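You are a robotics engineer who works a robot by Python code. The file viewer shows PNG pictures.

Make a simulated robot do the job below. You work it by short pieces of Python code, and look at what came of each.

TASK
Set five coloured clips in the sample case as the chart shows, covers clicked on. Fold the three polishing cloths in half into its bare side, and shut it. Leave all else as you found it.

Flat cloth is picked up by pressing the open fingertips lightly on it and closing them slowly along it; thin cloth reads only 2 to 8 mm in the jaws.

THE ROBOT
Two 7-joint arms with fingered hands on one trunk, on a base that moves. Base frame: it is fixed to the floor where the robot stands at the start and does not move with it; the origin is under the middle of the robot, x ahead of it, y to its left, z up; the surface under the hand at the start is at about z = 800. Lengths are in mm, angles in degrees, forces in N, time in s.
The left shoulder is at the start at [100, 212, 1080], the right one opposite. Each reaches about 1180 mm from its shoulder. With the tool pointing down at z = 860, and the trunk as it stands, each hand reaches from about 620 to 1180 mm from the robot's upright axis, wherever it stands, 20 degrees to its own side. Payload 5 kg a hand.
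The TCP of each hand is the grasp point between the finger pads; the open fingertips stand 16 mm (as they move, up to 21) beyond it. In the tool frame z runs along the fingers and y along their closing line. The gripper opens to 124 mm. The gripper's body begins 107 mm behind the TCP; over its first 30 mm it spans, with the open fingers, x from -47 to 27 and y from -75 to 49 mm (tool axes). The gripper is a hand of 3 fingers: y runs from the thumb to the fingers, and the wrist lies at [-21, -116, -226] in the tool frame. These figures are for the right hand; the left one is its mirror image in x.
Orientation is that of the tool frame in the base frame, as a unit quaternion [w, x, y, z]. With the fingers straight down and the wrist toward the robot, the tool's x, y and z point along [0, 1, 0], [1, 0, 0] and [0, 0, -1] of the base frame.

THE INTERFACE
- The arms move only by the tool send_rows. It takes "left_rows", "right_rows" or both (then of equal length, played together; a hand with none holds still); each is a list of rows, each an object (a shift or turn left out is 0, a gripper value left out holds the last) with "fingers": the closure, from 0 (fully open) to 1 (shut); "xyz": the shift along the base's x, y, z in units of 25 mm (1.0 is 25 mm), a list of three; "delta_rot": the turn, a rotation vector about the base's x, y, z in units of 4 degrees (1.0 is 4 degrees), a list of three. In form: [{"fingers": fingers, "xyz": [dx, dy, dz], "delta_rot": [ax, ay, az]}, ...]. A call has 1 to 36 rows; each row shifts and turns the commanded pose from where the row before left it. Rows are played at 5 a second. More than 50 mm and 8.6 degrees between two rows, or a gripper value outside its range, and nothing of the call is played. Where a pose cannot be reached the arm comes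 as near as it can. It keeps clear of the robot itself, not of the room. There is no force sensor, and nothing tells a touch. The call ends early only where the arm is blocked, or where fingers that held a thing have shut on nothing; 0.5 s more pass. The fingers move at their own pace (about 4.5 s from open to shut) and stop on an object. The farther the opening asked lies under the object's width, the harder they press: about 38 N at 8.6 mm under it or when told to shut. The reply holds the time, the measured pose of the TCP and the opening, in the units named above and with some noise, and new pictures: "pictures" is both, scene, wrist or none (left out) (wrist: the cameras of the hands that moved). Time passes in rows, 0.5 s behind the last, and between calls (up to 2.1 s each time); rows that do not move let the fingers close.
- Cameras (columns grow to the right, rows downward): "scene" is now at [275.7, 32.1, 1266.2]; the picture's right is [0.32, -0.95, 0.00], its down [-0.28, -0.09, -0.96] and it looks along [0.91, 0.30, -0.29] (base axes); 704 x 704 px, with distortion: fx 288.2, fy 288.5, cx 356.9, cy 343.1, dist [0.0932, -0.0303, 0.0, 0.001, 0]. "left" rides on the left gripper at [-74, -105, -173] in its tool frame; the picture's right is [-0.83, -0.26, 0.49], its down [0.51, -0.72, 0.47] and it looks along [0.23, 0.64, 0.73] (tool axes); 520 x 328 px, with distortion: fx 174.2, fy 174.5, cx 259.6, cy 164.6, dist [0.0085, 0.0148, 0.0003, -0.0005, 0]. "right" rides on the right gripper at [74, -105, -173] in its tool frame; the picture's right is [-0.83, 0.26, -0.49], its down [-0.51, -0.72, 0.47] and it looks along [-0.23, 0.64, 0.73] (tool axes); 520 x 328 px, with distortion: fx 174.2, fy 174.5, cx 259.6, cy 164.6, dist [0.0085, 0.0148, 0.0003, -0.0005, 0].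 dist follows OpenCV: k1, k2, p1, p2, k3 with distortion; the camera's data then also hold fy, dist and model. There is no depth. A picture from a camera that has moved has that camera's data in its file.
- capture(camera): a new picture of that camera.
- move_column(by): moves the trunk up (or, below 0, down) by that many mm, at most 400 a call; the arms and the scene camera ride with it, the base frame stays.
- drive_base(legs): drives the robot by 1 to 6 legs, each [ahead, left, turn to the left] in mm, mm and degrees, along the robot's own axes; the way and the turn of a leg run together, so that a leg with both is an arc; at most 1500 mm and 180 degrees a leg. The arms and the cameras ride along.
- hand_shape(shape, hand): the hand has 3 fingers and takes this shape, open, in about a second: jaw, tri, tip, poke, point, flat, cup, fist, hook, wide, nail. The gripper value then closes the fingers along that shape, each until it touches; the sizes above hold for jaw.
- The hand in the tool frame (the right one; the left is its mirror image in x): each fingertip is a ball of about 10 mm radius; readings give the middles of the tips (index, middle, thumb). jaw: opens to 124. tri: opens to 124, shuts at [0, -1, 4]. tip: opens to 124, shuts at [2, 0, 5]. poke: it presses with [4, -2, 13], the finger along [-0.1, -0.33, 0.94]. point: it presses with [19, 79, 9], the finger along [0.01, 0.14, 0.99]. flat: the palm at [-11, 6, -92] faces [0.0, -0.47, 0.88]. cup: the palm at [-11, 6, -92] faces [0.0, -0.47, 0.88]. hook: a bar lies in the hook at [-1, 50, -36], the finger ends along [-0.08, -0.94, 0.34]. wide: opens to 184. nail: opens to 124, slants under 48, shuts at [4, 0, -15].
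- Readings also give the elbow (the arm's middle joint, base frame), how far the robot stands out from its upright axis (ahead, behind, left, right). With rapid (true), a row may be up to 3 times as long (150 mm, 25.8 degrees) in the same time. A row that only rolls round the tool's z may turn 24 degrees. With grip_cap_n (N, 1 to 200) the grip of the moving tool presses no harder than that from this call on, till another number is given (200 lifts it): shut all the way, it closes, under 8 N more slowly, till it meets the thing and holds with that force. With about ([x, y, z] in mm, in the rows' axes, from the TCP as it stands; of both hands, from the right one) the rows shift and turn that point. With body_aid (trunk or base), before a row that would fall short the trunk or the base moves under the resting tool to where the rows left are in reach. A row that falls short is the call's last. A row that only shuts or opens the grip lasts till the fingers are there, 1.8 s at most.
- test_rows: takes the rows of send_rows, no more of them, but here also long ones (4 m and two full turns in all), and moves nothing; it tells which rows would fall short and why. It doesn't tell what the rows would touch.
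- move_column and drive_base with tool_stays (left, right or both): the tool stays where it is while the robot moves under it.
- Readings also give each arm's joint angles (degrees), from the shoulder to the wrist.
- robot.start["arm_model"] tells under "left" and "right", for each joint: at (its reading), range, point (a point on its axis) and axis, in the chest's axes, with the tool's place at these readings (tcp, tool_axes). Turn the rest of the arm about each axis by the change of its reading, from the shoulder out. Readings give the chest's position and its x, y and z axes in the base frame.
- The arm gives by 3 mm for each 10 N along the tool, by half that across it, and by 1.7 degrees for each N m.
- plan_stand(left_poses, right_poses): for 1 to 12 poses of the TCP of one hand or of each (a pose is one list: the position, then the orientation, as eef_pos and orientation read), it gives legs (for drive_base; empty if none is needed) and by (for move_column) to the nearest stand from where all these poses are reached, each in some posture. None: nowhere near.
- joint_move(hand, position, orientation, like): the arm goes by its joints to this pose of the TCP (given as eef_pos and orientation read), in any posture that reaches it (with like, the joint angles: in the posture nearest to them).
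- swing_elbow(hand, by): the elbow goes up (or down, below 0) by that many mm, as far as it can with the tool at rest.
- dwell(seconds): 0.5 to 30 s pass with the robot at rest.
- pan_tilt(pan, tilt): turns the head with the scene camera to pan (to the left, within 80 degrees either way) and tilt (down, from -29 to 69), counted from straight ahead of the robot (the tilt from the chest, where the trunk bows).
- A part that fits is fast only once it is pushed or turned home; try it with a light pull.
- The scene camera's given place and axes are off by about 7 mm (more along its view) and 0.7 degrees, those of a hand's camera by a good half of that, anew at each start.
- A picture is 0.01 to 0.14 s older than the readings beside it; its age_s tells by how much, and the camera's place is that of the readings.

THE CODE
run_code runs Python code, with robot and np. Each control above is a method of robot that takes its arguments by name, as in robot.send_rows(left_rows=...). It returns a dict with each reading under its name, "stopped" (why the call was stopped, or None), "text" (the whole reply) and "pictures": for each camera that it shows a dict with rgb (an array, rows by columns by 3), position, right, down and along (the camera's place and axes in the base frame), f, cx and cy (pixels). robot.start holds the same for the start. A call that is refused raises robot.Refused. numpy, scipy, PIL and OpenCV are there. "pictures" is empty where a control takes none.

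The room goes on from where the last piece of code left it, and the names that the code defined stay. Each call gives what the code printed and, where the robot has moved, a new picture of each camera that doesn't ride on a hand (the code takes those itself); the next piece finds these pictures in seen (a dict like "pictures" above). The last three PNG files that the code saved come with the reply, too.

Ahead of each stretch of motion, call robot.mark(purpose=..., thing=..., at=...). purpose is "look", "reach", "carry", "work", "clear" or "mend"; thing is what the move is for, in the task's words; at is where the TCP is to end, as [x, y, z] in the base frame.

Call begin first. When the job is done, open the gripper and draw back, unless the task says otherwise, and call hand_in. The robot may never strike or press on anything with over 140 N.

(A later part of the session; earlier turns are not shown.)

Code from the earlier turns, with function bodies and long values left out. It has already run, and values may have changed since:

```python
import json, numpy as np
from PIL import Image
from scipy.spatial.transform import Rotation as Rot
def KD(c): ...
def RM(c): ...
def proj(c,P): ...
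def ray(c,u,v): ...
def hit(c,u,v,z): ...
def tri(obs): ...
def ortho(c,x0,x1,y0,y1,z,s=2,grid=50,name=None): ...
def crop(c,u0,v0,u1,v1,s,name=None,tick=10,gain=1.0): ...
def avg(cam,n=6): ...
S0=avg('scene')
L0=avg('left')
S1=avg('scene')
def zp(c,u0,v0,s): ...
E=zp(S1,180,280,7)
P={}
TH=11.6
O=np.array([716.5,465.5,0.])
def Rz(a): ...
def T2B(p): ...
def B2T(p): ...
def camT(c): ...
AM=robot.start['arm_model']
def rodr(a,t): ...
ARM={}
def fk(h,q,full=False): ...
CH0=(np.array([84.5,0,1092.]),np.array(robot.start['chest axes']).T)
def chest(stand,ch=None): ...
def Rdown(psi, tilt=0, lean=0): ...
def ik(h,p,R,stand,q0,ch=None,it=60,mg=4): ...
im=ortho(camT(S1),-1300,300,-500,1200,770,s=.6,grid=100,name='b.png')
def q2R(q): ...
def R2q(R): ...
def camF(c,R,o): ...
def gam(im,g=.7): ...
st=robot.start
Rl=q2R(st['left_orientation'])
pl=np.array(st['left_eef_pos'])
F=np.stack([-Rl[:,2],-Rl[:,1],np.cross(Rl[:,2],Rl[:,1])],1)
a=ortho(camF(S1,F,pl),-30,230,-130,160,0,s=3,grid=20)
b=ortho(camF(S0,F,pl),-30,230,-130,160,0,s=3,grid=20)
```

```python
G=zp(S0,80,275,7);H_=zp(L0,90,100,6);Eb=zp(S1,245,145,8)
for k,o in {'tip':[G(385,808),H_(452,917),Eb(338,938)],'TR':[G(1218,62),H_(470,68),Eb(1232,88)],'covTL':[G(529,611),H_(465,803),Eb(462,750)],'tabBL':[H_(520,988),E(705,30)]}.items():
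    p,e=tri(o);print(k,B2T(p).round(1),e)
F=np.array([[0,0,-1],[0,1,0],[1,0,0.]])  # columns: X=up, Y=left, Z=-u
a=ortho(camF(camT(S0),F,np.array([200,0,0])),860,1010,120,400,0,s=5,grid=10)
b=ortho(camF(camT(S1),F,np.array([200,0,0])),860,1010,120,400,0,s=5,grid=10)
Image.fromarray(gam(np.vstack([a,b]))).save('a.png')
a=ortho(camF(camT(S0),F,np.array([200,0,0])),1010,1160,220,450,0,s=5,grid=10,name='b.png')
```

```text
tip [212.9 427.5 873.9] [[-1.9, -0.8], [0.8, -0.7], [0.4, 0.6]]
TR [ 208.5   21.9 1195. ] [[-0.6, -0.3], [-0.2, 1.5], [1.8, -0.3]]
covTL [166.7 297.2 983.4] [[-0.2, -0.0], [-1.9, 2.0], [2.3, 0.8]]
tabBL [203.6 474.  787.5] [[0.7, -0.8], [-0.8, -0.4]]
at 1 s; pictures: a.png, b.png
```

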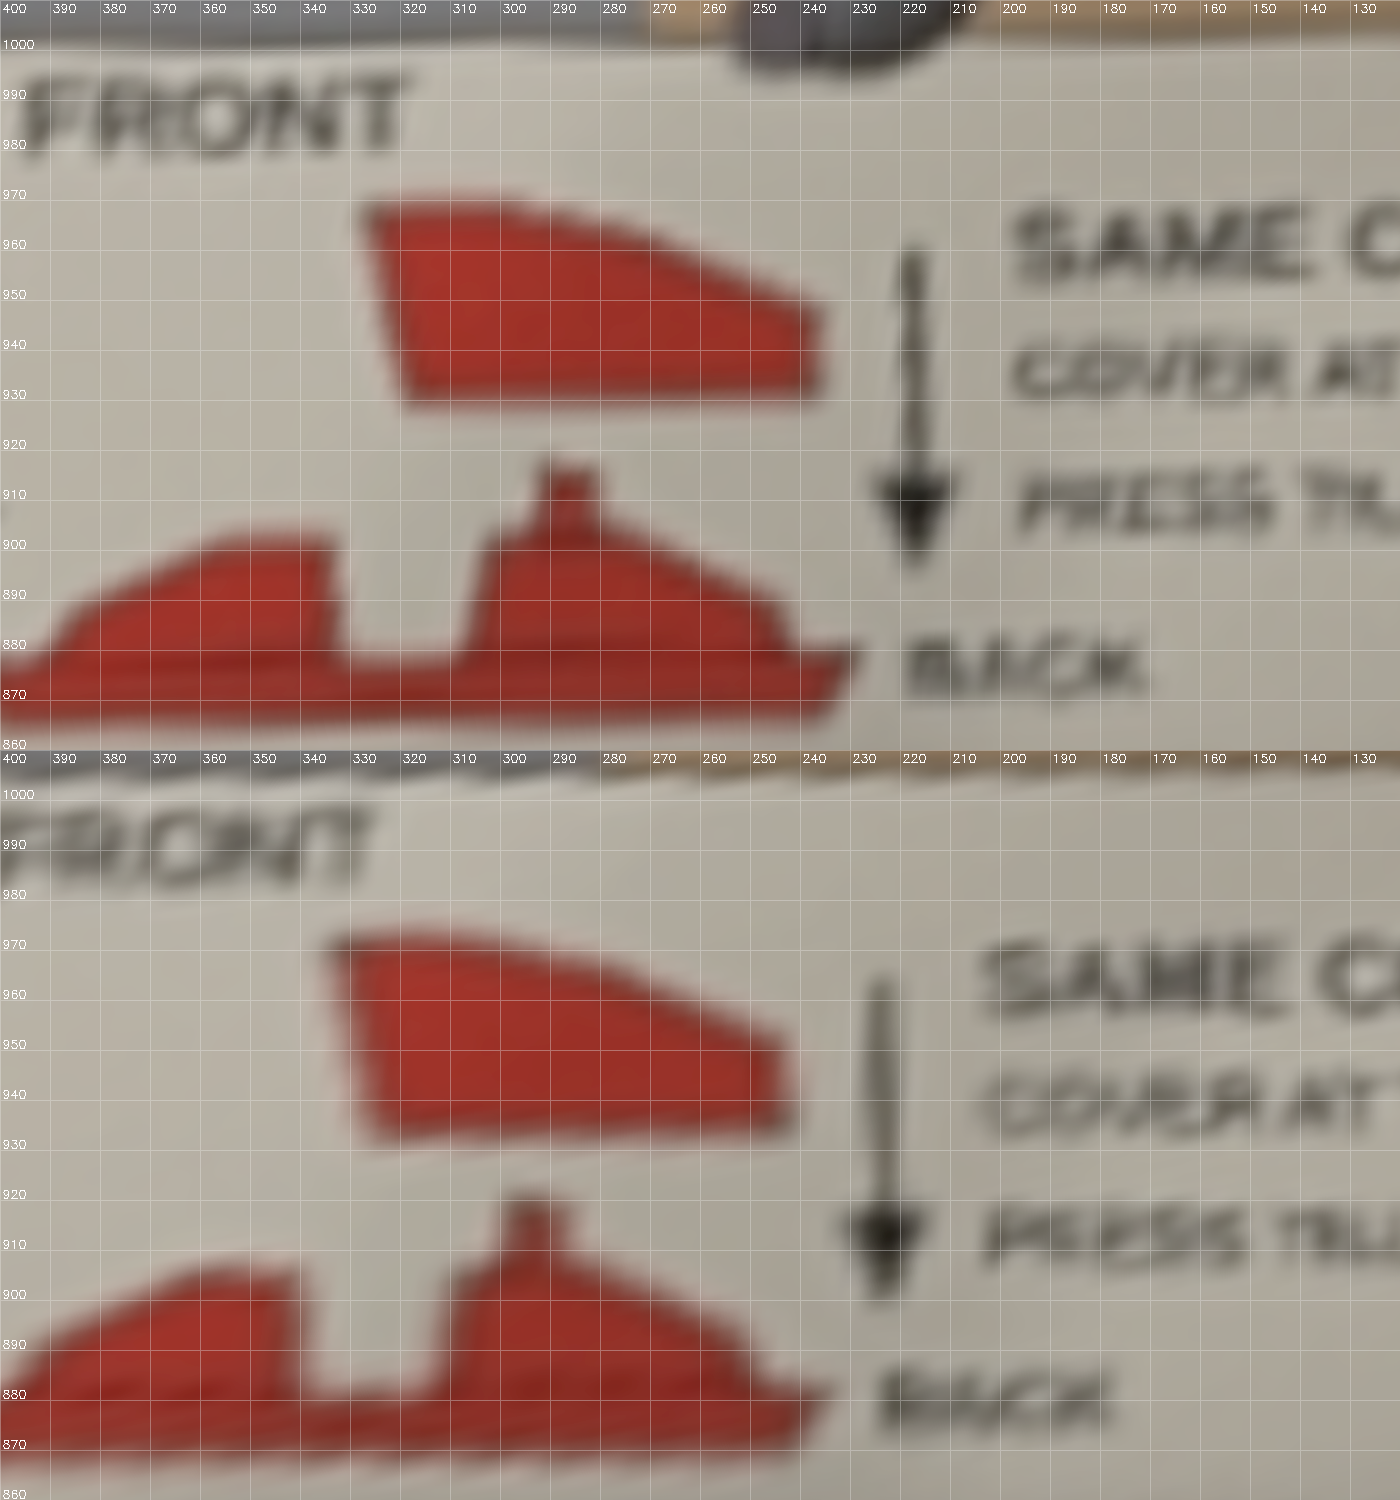

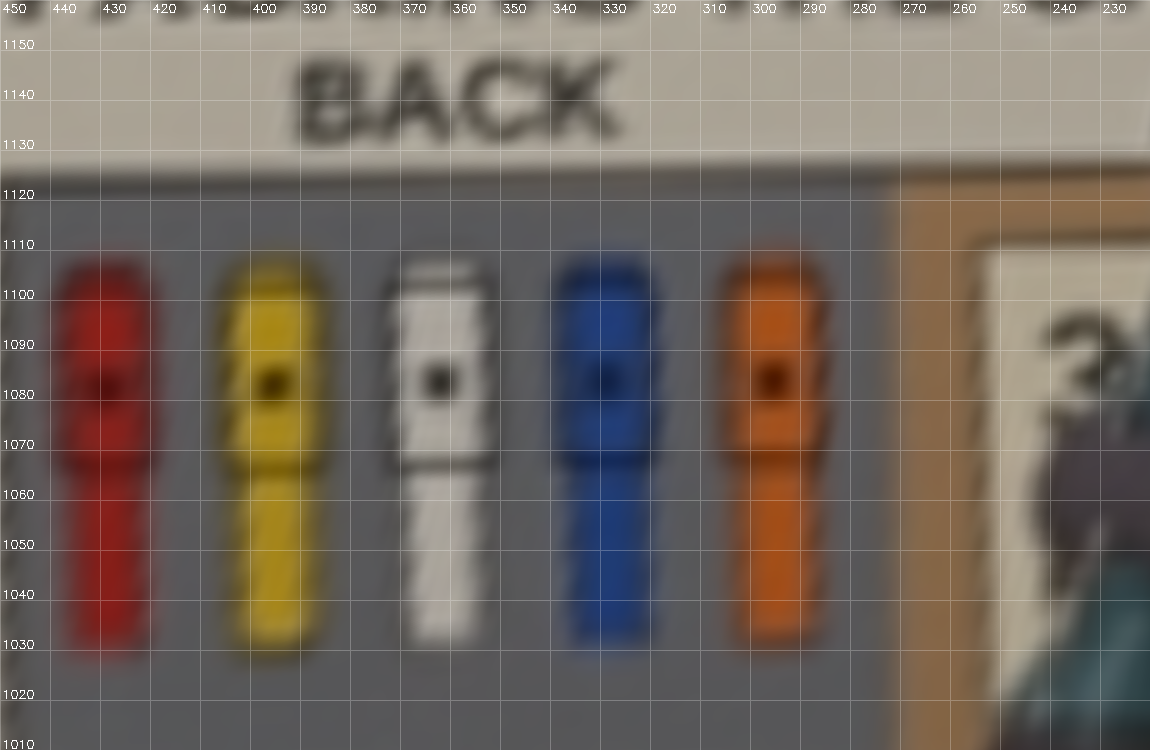

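```python
jobs={'red':[(-122,375,812,-10,0,0),(-76,157,818,-76,0,0),(112,-32,853,90,20,0)],
'yellow':[(-222,328,812,160,0,0),(-184,212,818,214,0,0),(112,-75,853,90,0,0)],
'white':[(43,60,812,35,0,0),(90,298,818,-6,0,0),(112,-118,853,90,0,0)],
'blue':[(135,205,812,125,0,-25),(145,72,818,23,0,-25),(112,-161,853,90,0,-25)],
'orange':[(158,282,812,-22,10,0),(-50,264,818,-62,10,0),(112,-204,853,90,10,0)]}
print('tilt+20 wrist',Rdown(0,20,0)@[0,0,-100],'lean-25',Rdown(0,0,-25)@[0,0,-100])
def reach(h,stand,j):
    q=ARM[h]['at'];u,v,z,psi,ti,le=j
    n=int(abs(psi-stand[2])/30)+2
    for k,a in enumerate(np.linspace(stand[2],psi,n)):
        q,e,pts=ik(h,[u,v,z],Rdown(a,ti,le),stand,q,it=40 if k in(0,n-1) else 10)
    return q,e,pts
for stand in[(-800,150,0),(-850,200,0),(-800,200,10),(-830,100,15),(-800,100,25),(-850,250,0),(-900,250,0),(-780,50,20)]:
    print(stand,{k:[int(reach('right',stand,j)[1]) for j in v] for k,v in jobs.items()},'L-yellow',[int(reach('left',stand,j[:3]+(p,0,0))[1]) for j,p in zip(jobs['yellow'],(-20,34,-90))])
```

```text
tilt+20 wrist [34.20201433  0.         93.96926208] lean-25 [ 0.         42.26182617 90.6307787 ]
(-800, 150, 0) {'red': [0, 0, 0], 'yellow': [0, 0, 0], 'white': [0, 0, 0], 'blue': [0, 0, 0], 'orange': [0, 0, 0]} L-yellow [8, 0, 0]
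(-850, 200, 0) {'red': [0, 0, 0], 'yellow': [0, 0, 0], 'white': [0, 0, 0], 'blue': [0, 0, 0], 'orange': [0, 0, 0]} L-yellow [0, 0, 49]
(-800, 200, 10) {'red': [0, 0, 0], 'yellow': [0, 0, 0], 'white': [0, 0, 0], 'blue': [0, 0, 0], 'orange': [0, 0, 0]} L-yellow [0, 0, 245]
(-830, 100, 15) {'red': [0, 0, 0], 'yellow': [0, 0, 0], 'white': [0, 0, 0], 'blue': [0, 0, 0], 'orange': [0, 0, 0]} L-yellow [0, 0, 229]
(-800, 100, 25) {'red': [0, 0, 0], 'yellow': [0, 0, 0], 'white': [0, 0, 0], 'blue': [0, 0, 0], 'orange': [0, 0, 0]} L-yellow [0, 0, 436]
(-850, 250, 0) {'red': [0, 0, 0], 'yellow': [0, 0, 0], 'white': [0, 0, 1], 'blue': [0, 0, 0], 'orange': [0, 0, 18]} L-yellow [0, 0, 96]
(-900, 250, 0) {'red': [0, 0, 27], 'yellow': [0, 0, 50], 'white': [0, 0, 63], 'blue': [28, 0, 0], 'orange': [0, 0, 76]} L-yellow [0, 0, 115]
(-780, 50, 20) {'red': [0, 0, 0], 'yellow': [0, 0, 0], 'white': [0, 0, 0], 'blue': [0, 0, 0], 'orange': [0, 0, 0]} L-yellow [0, 0, 127]
at 1 s; pictures: none, as the robot has not moved
```

```python
jobs['red'][2]=(112,-32,853,90,-20,0)
jobs['orange']=[(158,282,812,-22,-10,0),(-50,264,818,-62,-10,0),(112,-204,853,90,-10,0)]
for stand in[(-810,130,0),(-810,130,10),(-820,150,8)]:
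    print(stand)
    for k,v in jobs.items():
        for j in v:
            q,e,pts=reach('right',stand,j);print('  ',k,int(e),q.round().astype(int),'elbow',pts[3].round(),'wrist',pts[5].round())
print(robot.plan_stand(right_poses=[list(T2B(j[:3]))+R2q(Rdown(j[3]+TH,j[4],j[5])) for k in('red','yellow','white','orange') for j in jobs[k]])['text'])
```

```text
(-810, 130, 0)
   red 0 [ 134    1 -103   98   61  -88  111] elbow [-234.  -57. 1139.] wrist [-240.  374. 1037.]
   red 0 [ 147    8 -119   94   94  -97  155] elbow [-254. -117. 1228.] wrist [-125.  264. 1043.]
   red 0 [106  30 -50  53 112 -85 -73] elbow [-297. -293.  955.] wrist [ 133. -218. 1025.]
   yellow 0 [120   8 -86  86 120 -87 -82] elbow [-234. -115. 1025.] wrist [-106.  308. 1037.]
   yellow 0 [ 139    7 -110   87  128 -101 -140] elbow [-239. -107. 1170.] wrist [-100.  294. 1043.]
   yellow 0 [118  32 -70  55 110 -84 -69] elbow [-290. -309. 1027.] wrist [ 133. -191. 1078.]
   white 0 [110  39 -72  95  66 -63  21] elbow [-328. -355.  981.] wrist [ -40.  -24. 1037.]
   white 0 [123   7 -89  74  50 -80  77] elbow [-231. -104. 1050.] wrist [ -27.  289. 1043.]
   white 0 [118  34 -71  53 111 -86 -73] elbow [-298. -324. 1033.] wrist [ 133. -234. 1078.]
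   blue 0 [ 112   12  -63   50  103  -78 -102] elbow [-245. -148.  978.] wrist [ 139.   67. 1025.]
   blue 0 [118  25 -83  82  42 -73  30] elbow [-265. -251. 1017.] wrist [   9.   97. 1031.]
   blue 0 [107  47 -59  76 100 -68 -78] elbow [-377. -414.  983.] wrist [  36. -277. 1066.]
   orange 0 [121   1 -90  62  38 -84  87] elbow [-233.  -52. 1036.] wrist [   8.  320. 1014.]
   orange 0 [ 145   -7 -120   82   87 -100  144] elbow [-257.    8. 1212.] wrist [-141.  389. 1020.]
   orange 0 [117  36 -66  41 118 -92 -85] elbow [-308. -339. 1025.] wrist [ 133. -357. 1055.]
(-810, 130, 10)
   red 0 [ 136   13 -105  105   61  -89  115] elbow [-200.  -53. 1150.] wrist [-240.  374. 1037.]
   red 0 [ 147   21 -121  101   92  -99  159] elbow [-222. -128. 1225.] wrist [-125.  264. 1043.]
   red 0 [ 99  44 -43  62 113 -84 -69] elbow [-291. -312.  939.] wrist [ 133. -218. 1025.]
   yellow 0 [118  22 -84  94 119 -85 -78] elbow [-203. -123. 1017.] wrist [-106.  308. 1037.]
   yellow 0 [ 139   21 -111   95  127  -99 -135] elbow [-206. -118. 1166.] wrist [-100.  294. 1043.]
   yellow 0 [114  48 -67  64 110 -84 -66] elbow [-283. -332. 1020.] wrist [ 133. -191. 1078.]
   white 0 [105  53 -67 102  65 -64  23] elbow [-317. -365.  980.] wrist [ -40.  -24. 1037.]
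   white 0 [124  21 -90  83  51 -81  81] elbow [-198. -119. 1058.] wrist [ -27.  289. 1043.]
   white 0 [115  50 -68  62 112 -85 -70] elbow [-292. -346. 1026.] wrist [ 133. -234. 1078.]
   blue 0 [109  28 -61  62 103 -76 -97] elbow [-224. -180.  965.] wrist [ 139.   67. 1025.]
   blue 0 [117  39 -82  90  42 -75  33] elbow [-245. -266. 1019.] wrist [   9.   97. 1031.]
   blue 0 [100  62 -54  82 103 -66 -77] elbow [-375. -425.  991.] wrist [  36. -277. 1066.]
   orange 0 [124  16 -94  73  42 -86  93] elbow [-195.  -72. 1055.] wrist [   8.  320. 1014.]
   orange 0 [ 147    5 -123   90   88 -101  149] elbow [-222.    6. 1226.] wrist [-141.  389. 1020.]
   orange 0 [111  53 -61  51 119 -91 -82] elbow [-308. -363. 1014.] wrist [ 133. -357. 1055.]
(-820, 150, 8)
   red 0 [ 135   13 -105  105   60  -89  113] elbow [-216.  -55. 1144.] wrist [-240.  374. 1037.]
   red 0 [ 147   21 -121  100   91  -99  157] elbow [-239. -125. 1221.] wrist [-125.  264. 1043.]
   red 0 [103  41 -46  57 114 -86 -73] elbow [-298. -288.  951.] wrist [ 133. -218. 1025.]
   yellow 0 [119  21 -85  93 119 -86 -81] elbow [-220. -119. 1022.] wrist [-106.  308. 1037.]
   yellow 0 [ 139   20 -112   94  127 -100 -138] elbow [-224. -112. 1169.] wrist [-100.  294. 1043.]
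   yellow 0 [116  45 -68  59 111 -85 -69] elbow [-291. -306. 1026.] wrist [ 133. -191. 1078.]
   white 0 [106  51 -67  99  67 -64  19] elbow [-334. -349.  977.] wrist [ -40.  -24. 1037.]
   white 0 [123  20 -89  82  51 -81  79] elbow [-217. -112. 1052.] wrist [ -27.  289. 1043.]
   white 0 [117  47 -70  56 113 -86 -73] elbow [-299. -318. 1033.] wrist [ 133. -234. 1078.]
   blue 0 [ 110   25  -62   58  104  -77 -100] elbow [-238. -159.  969.] wrist [ 139.   67. 1025.]
   blue 0 [116  38 -80  87  42 -74  30] elbow [-263. -253. 1014.] wrist [   9.   97. 1031.]
   blue 0 [102  59 -53  77 102 -68 -80] elbow [-382. -400.  985.] wrist [  36. -277. 1066.]
   orange 0 [122  14 -91  71  40 -85  90] elbow [-213.  -63. 1043.] wrist [   8.  320. 1014.]
   orange 0 [ 146    5 -123   90   86 -100  148] elbow [-236.    7. 1222.] wrist [-141.  389. 1020.]
   orange 0 [115  48 -65  43 120 -93 -86] elbow [-308. -329. 1026.] wrist [ 133. -357. 1055.]
legs: [[150.0, 300.0, 0.0], [0.0, 0.0, 15.0]]
by: 0.0
at 1 s; pictures: scene
```

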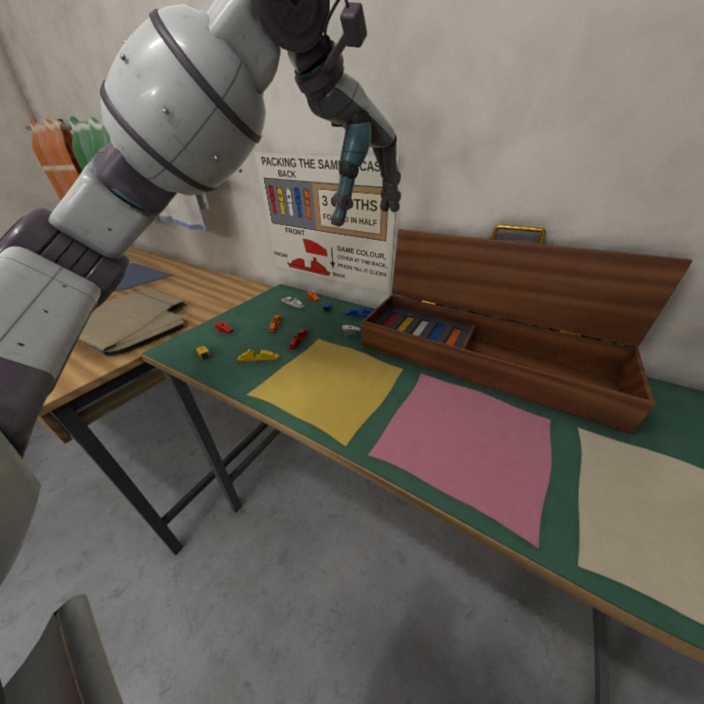

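```python
robot.mark(purpose='look',thing='floor on the way to the clips',at=[682.6,425.4,1134.6])
r=robot.pan_tilt(pan=78,tilt=52)
S2=avg('scene',2)
```

```text
at 3 s; pictures: scene
```

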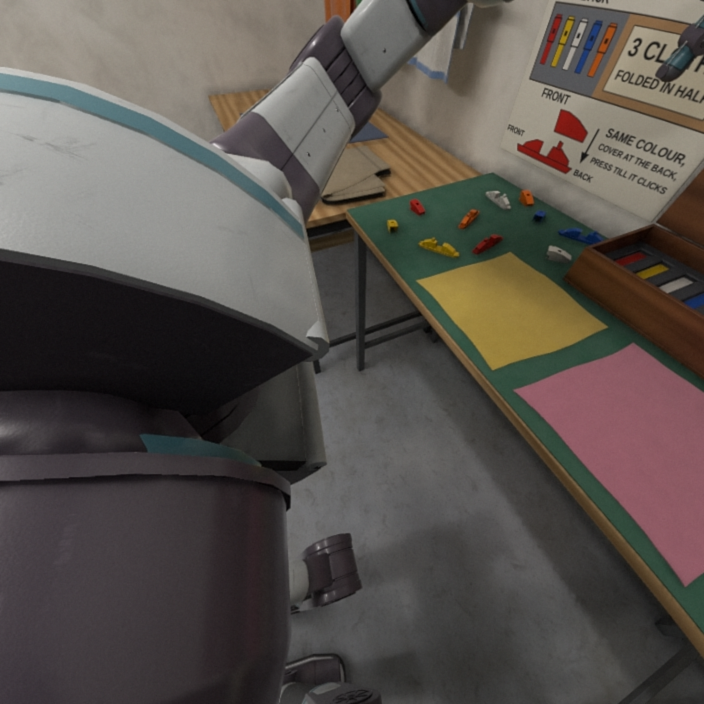

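```python
ST={}
def upd(r):
    global ST
    for k,v in r.items():
        if k not in('pictures','text'): ST[k]=v
    if r.get('stopped'): print('STOPPED:',r['stopped'])
    return r
def leg_to(u,v,a):
    x,y,h=ST['robot x, y, heading'];g=T2B([u,v,0]);d=Rz(-h)@(g-[x,y,0]);dt=a+TH-h
    t=np.radians(dt);s=1 if abs(t)<1e-4 else (t/2)/np.sin(t/2)
    d=Rz(-dt/2)@d*s;return [float(d[0]),float(d[1]),float(dt)]
upd(r)
lg=leg_to(-810,125,4);print(lg)
robot.mark(purpose='reach',thing='red cover',at=T2B([13,110,1095]).round().tolist())
upd(robot.pan_tilt(pan=0,tilt=42))
r=upd(robot.drive_base(legs=[lg]));print(r['text'])
x,y,h=ST['robot x, y, heading'];print(B2T([x,y,0]),h-TH)
S3=avg('scene');L3=avg('left');R3=avg('right')
Image.fromarray(gam(R3['rgb'])).resize((1040,656),Image.LANCZOS).save('r.png')
Image.fromarray(gam(L3['rgb'])).resize((1040,656),Image.LANCZOS).save('l.png')
im=ortho(camT(S3),-300,230,-250,470,793,s=2,grid=50);Image.fromarray(gam(im)).save('b.png')
```

```text
[-43.786198326854844, 435.6607157640003, 15.6]
t: 8.9
left_eef_pos: [444.7, 1014.2, 1134.5]
left_orientation: [0.0, 0.605, 0.796, 0.0]
left_grip_width: 123.9
left_shape: jaw
left_fingertips: [[-9.2, 70.7, 4.4], [16.1, 71.7, 5.3], [-0.4, -71.8, 2.0]]
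left_joint angles: [120.8, 70.4, -45.7, 109.2, 78.5, -97.4, 32.9]
left_elbow: [2.9, 1129.9, 1086.8]
right_eef_pos: [709.2, 569.4, 1095.9]
right_orientation: [0.002, 0.606, 0.795, 0.0]
right_grip_width: 123.9
right_shape: jaw
right_fingertips: [[9.1, 71.6, 4.4], [-15.9, 71.3, 4.8], [-0.2, -71.2, 1.4]]
right_joint angles: [130.4, 32.9, -65.5, 97.6, 63.3, -97.9, 56.6]
right_elbow: [515.0, 131.0, 1123.9]
trunk travel left (down, up): [-269.0, 295.0]
robot x, y, heading: [-99.6, 424.1, 15.3]
stands out: [920.0, 300.0, 740.0, 530.0]
chest position: [-20.2, 446.0, 1092.0]
chest axes: [[0.7761, 0.2116, -0.5941], [-0.2635, 0.9647, -0.0006], [0.5729, 0.157, 0.8044]]
head pan, tilt: [0.0, 42.0]
[-807.75598713  123.54527611    0.        ] 3.700000000000001
at 9 s; pictures: scene, r.png, l.png, b.png
```

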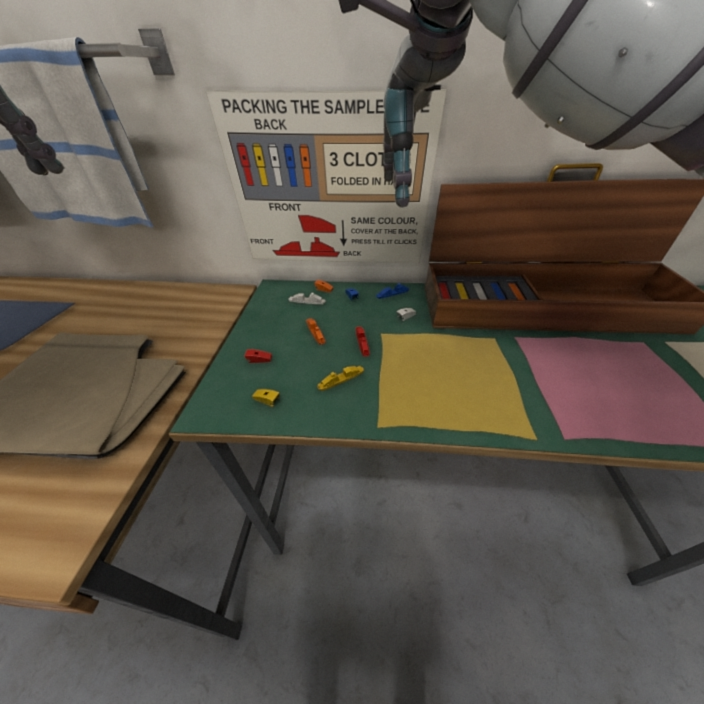

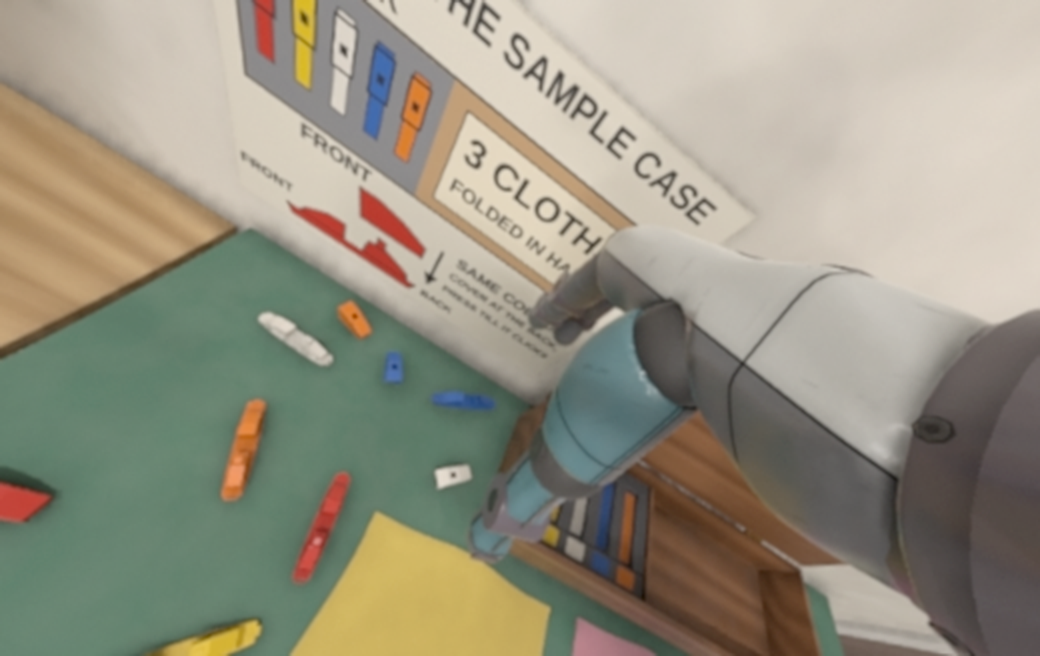

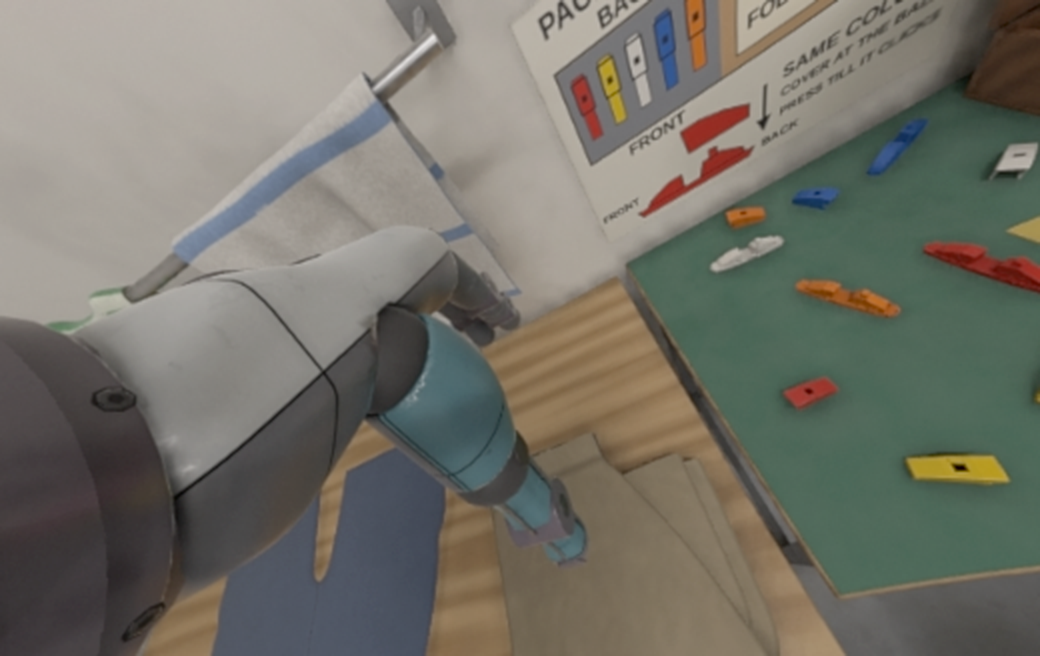

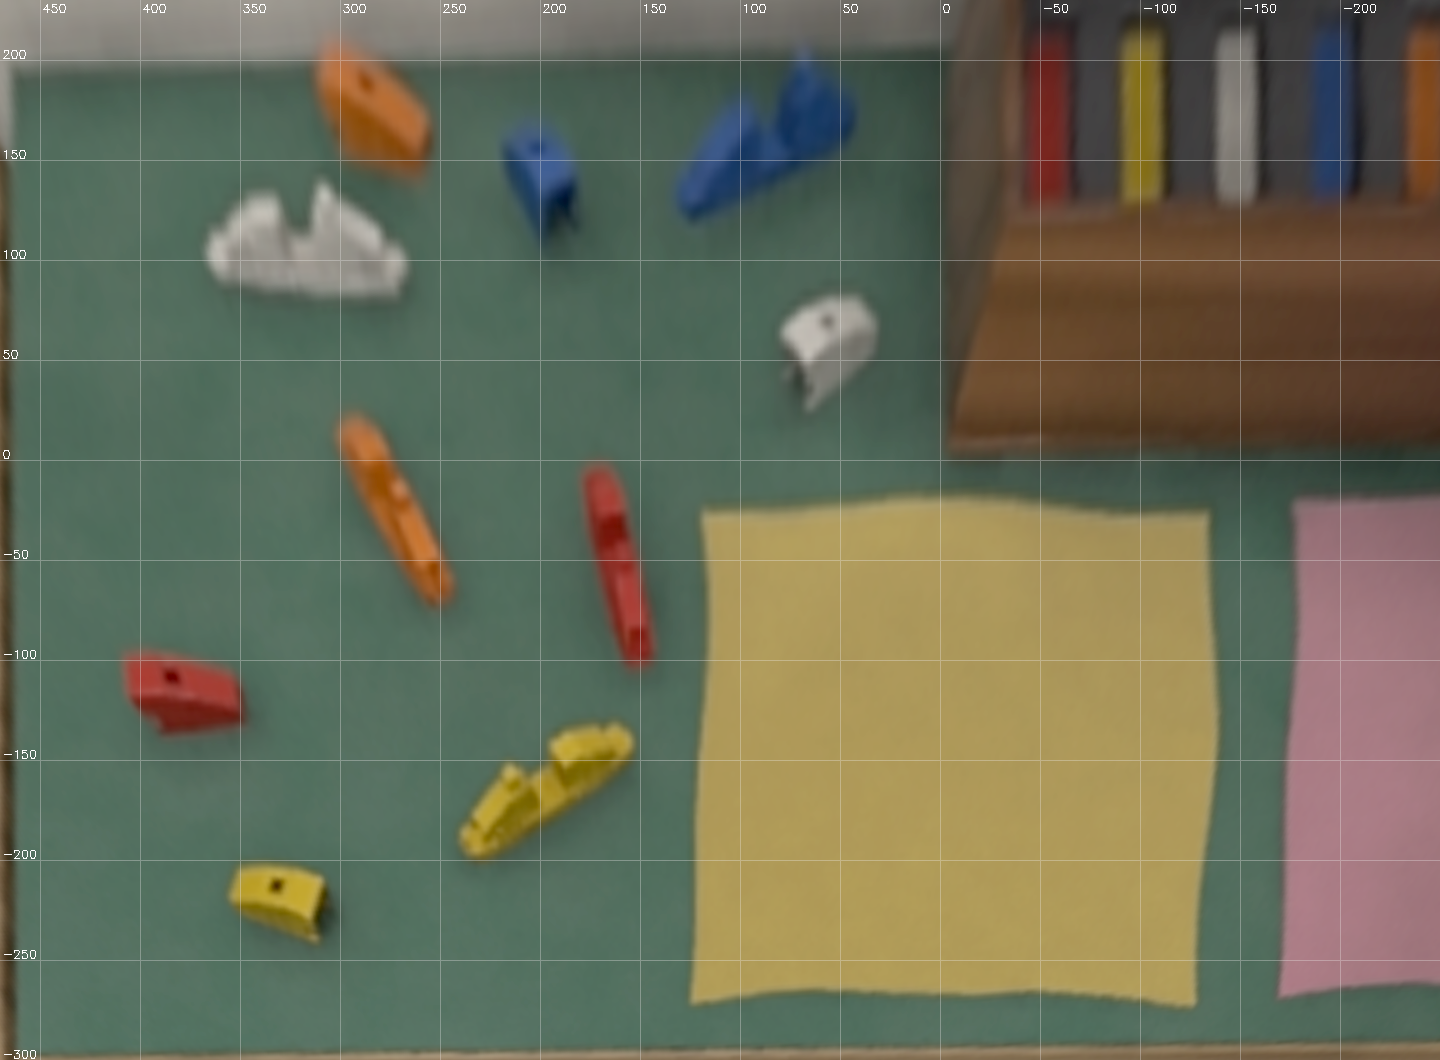

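```python
crop(S3,240,270,430,415,7,'a.png',gain=1.3)
crop(L3,340,50,520,250,6,'b.png',gain=1.3)
crop(R3,90,140,260,328,7,'c.png',gain=1.0)
```

```text
at 9 s; pictures: a.png, b.png, c.png
```

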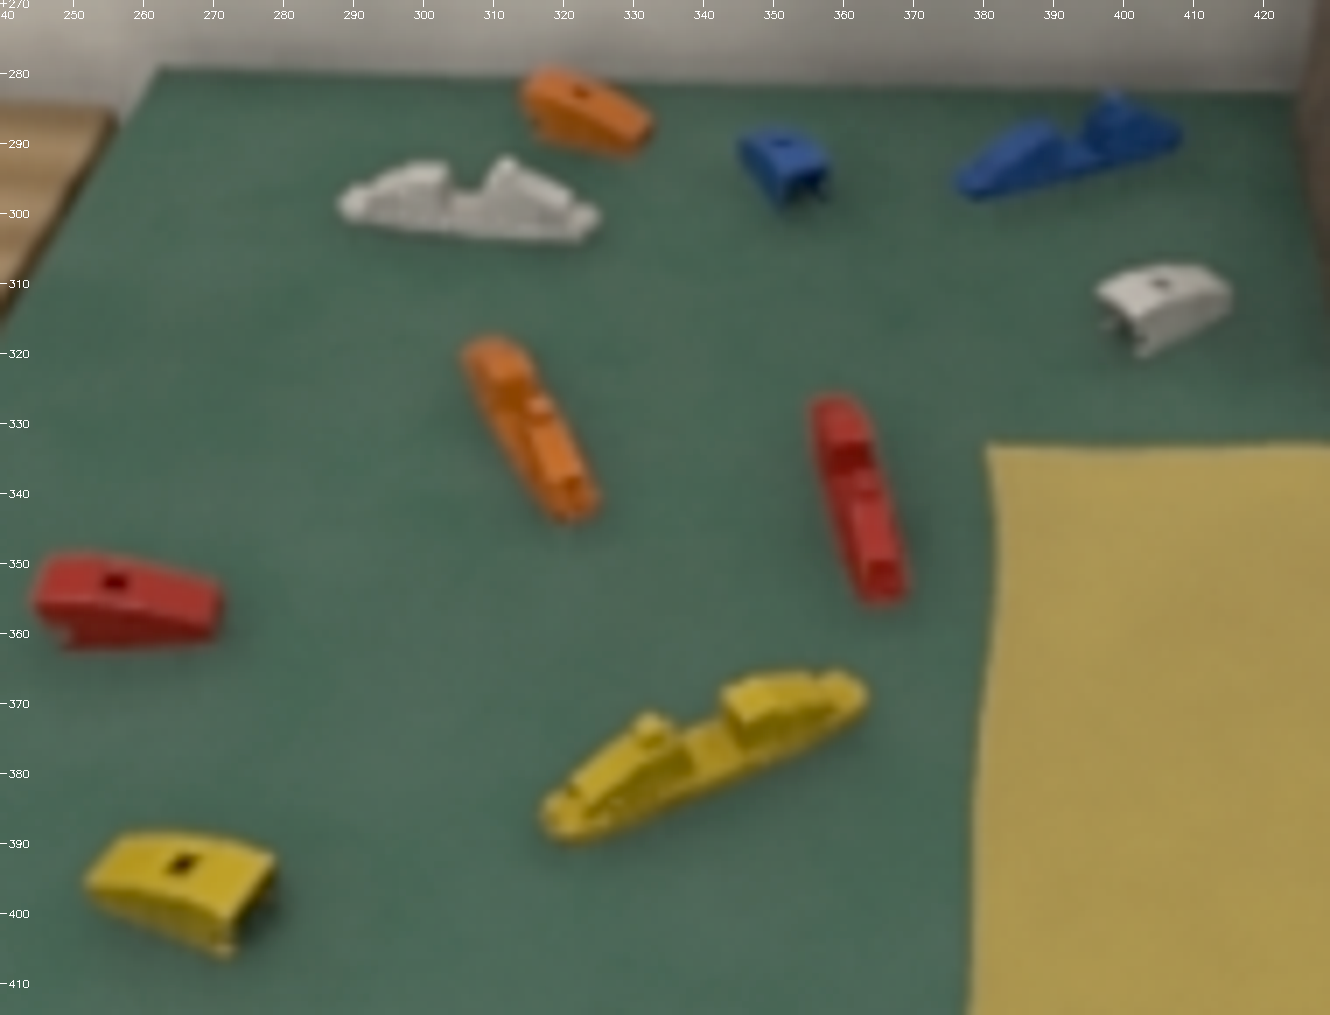

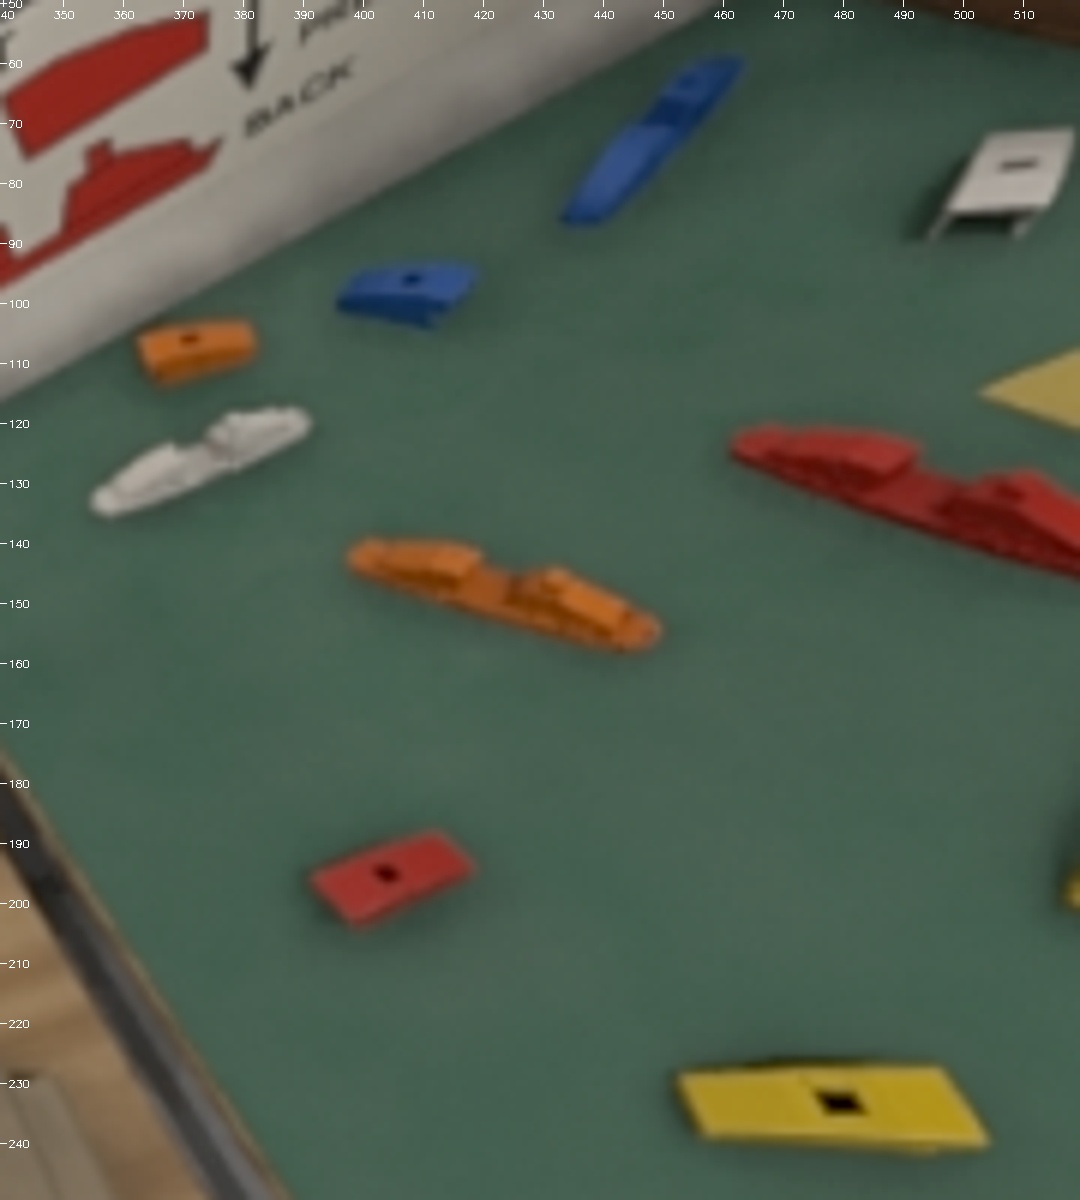

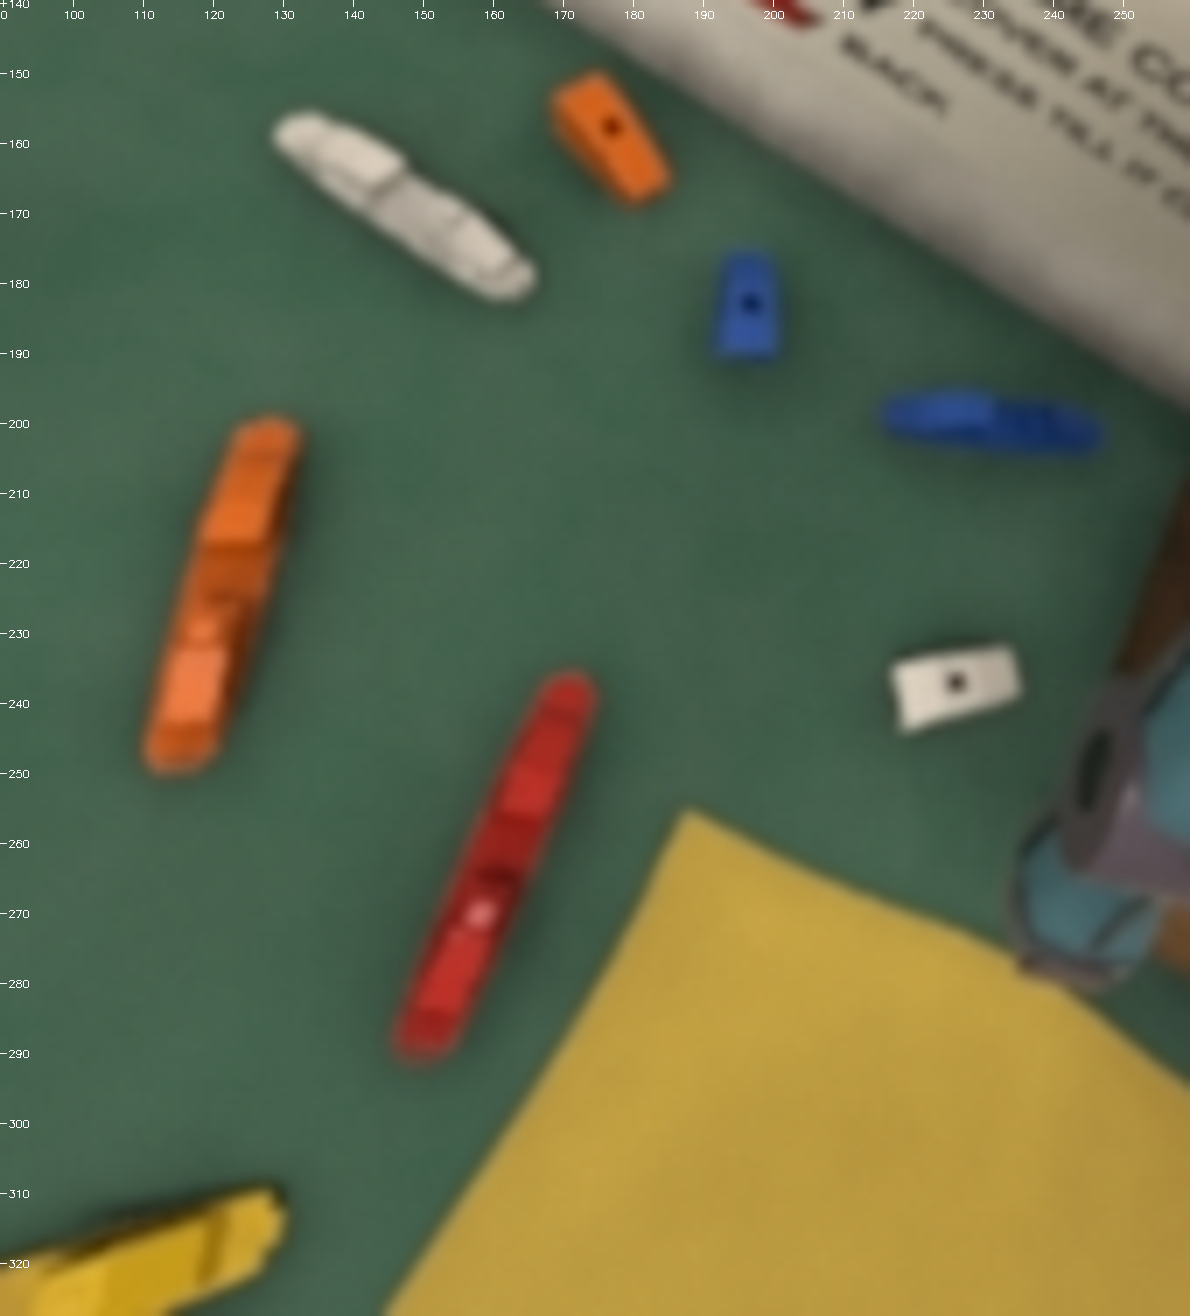

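```python
A=zp(S3,240,270,7);B=zp(L3,340,50,6);C=zp(R3,90,140,7)
holes={'red':[A(115,581),B(387,874)],'yellow':[A(182,864),B(839,1102)],'white':[A(1161,284),B(1019,164),C(956,682)],'blue':[A(783,144),B(412,279),C(751,303)],'orange':[A(581,93),B(191,339),C(612,125)],'clothFL':[A(985,444),B(978,393),C(688,808)]}
for k,o in holes.items():
    p,e=tri(o);print(k,B2T(p).round(1),e)
CMD={h:[np.array(ST[h+'_eef_pos'],float),q2R(ST[h+'_orientation'])] for h in('left','right')}
def pose(u,v,z,psi,tilt=0,lean=0): return [T2B([u,v,z]),Rdown(psi+TH,tilt,lean)]
def show(h='right'):
    p=np.array(ST[h+'_eef_pos']);R=q2R(ST[h+'_orientation']);RT=Rz(-TH)@R
    e=Rot.from_matrix(CMD[h][1].T@R).as_rotvec(degrees=True)
    print(h,'at',B2T(p).round(1),'psi %.1f'%np.degrees(np.arctan2(RT[1,1],RT[0,1])),'meas-cmd',((p-CMD[h][0])@Rz(TH)).round(1),e.round(1),'grip',ST[h+'_grip_width'],ST[h+'_fingertips'],'q',ST[h+'_joint angles'],'t',ST['t'])
def mkrows(h,poses,fing=None):
    p,R=CMD[h];rows=[]
    for i,(p1,R1) in enumerate(poses):
        row={'xyz':((p1-p)/25).tolist(),'delta_rot':(Rot.from_matrix(R1@R.T).as_rotvec(degrees=True)/4).tolist()}
        f=fing[i] if isinstance(fing,(list,tuple,np.ndarray)) else (fing if i==0 else None)
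        if f is not None: row['fingers']=float(f)
        rows.append(row);p,R=p1,R1
    return rows
def parm(h,near=None):
    # present commanded pose as (u,v,z,psi,tilt,lean)
    p,R=CMD[h];M=(Rz(-TH)@R)@np.array([[0,1,0],[1,0,0],[0,0,-1.]]).T
    a,b,c=Rot.from_matrix(M).as_euler('ZYX',degrees=True)
    near=PSI[h] if near is None else near
    a=near+(a-near+180)%360-180
    return np.r_[B2T(p),a,b,c]
PSI={'left':0.,'right':0.}
from scipy.interpolate import PchipInterpolator
def path(h,wps,v=32,w=6.5,n=None,ease=True):
    W=np.array([parm(h)]+[list(x)+[0]*(6-len(x)) for x in wps],float)
    d=np.maximum(np.linalg.norm(np.diff(W[:,:3],axis=0),axis=1)/v,np.linalg.norm(np.diff(W[:,3:],axis=0),axis=1)/w)+1e-6
    s=np.r_[0,np.cumsum(d)];f=PchipInterpolator(s,W)
    n=n or max(1,int(np.ceil(s[-1]*(1.15 if ease else 1)+(.5 if ease else -1e-3))))
    t=np.arange(1,n+1)/n
    if ease and n>3:
        sp=np.minimum(1,np.minimum(np.arange(n)+.8,n-np.arange(n)-.2)/2.2);t=np.cumsum(sp)/sp.sum()
    return f(t*s[-1])
def play(plans,fing={},test=False,**kw):
    # plans: {hand: array of parameter rows}
    ps={h:[pose(*x) for x in pl] for h,pl in plans.items()}
    rows={h+'_rows':mkrows(h,ps[h],fing.get(h)) for h in plans};n=len(next(iter(ps.values())))
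    if test:
        for k in rows: 
            if n>36: rows[k]=None
        if n>36: rows={h+'_rows':mkrows(h,ps[h][1::2]+[ps[h][-1]]) for h in plans}
        print(n,'rows:',robot.test_rows(**rows)['text'][:600]);return
    for i in range(0,n,36):
        r=upd(robot.send_rows(**{k:v[i:i+36] for k,v in rows.items()},**kw))
        for h in plans:
            j=min(n,i+36)-1;CMD[h]=ps[h][j];PSI[h]=plans[h][j][3]
        if r['stopped']:
            print(r['text'])
            for h in plans: CMD[h]=[np.array(ST[h+'_eef_pos'],float),q2R(ST[h+'_orientation'])]
            break
    for h in plans: show(h)
    return r
def go(h,wps,f=None,v=32,w=6.5,n=None,ease=True,test=False,**kw):
    return play({h:path(h,wps,v,w,n,ease)},{h:f},test,**kw)
def mark(purpose,thing,at): robot.mark(purpose=purpose,thing=thing,at=[float(x) for x in T2B(at[:3]).round(1)])
x=[10,20,30,40,-15,12];_=CMD['right'];CMD['right']=pose(*x);print(parm('right'));CMD['right']=_;print(parm('right'))
go('right',[(-122,375,890,-10)],test=True)
```

```text
red [-122.6  374.   809.9] [[0.8, -0.7], [-0.2, 0.9]]
yellow [-224.1  323.2  810.5] [[0.9, -0.8], [-0.1, 1.1]]
white [ 45.4  56.  810.7] [[1.5, -0.3], [0.6, -0.0], [-1.4, -0.9]]
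blue [131.2 195.  808.8] [[1.4, -0.2], [-0.1, 0.3], [-1.2, -0.6]]
orange [165.1 278.5 808. ] [[1.3, -0.3], [-0.3, 0.3], [-1.1, -0.3]]
clothFL [-24.5 116.  792.5] [[1.5, -0.0], [0.3, -0.1], [-1.5, -0.7]]
[ 10.  20.  30.  40. -15.  12.]
[ 1.37410967e+01  1.03245737e+02  1.09590000e+03  3.76627218e+00
 -1.38987261e-01 -1.82335439e-01]
14 rows: every row is in reach
right fingertips at the last pose, as now bent (base frame): [[592.0, 819.0, 885.0], [594.0, 794.0, 884.0], [450.0, 805.0, 887.0]]
at 9 s; pictures: scene
```

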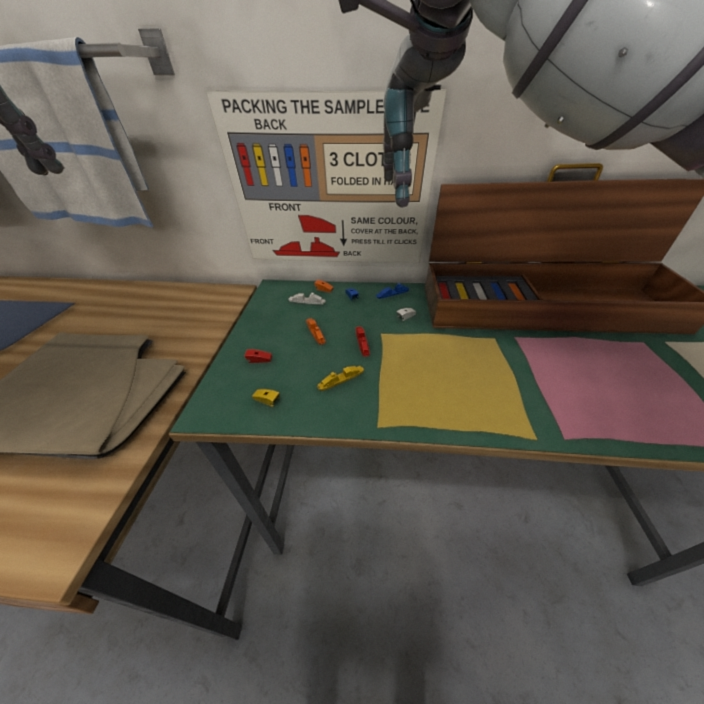

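```python
mark('reach','red cover',(-122,378,812))
r=go('right',[(-122,378,880,-10)],f=0.6)
def snap(cam,n=3):
    c=avg(cam,n);c['cam']=cam
    h=cam if cam!='scene' else 'right'
    c['tp']=np.array(ST[h+'_eef_pos'],float);c['tR']=q2R(ST[h+'_orientation']);c['tips']=np.array(ST[h+'_fingertips']);return c
R4=snap('right');S4=snap('scene');L4=snap('left')
crop(R4,100,80,400,328,4,'a.png')
crop(L4,330,100,520,300,6,'b.png',gain=1.3)
crop(S4,150,200,350,400,6,'c.png',gain=1.3)
print(ST['chest position'])
```

```text
right at [-121.9  377.5  879.3] psi -9.8 meas-cmd [ 0.1 -0.5 -0.7] [-0.   0.2 -0.2] grip 48.6 [[7.9, 33.6, 5.0], [-15.7, 34.6, 4.8], [0.1, -35.9, 3.8]] q [127.5, 6.1, -88.5, 100.0, 55.5, -101.5, 103.3] t 12.1
[-20.5, 444.9, 1094.0]
at 12 s; pictures: scene, a.png, b.png, c.png
```

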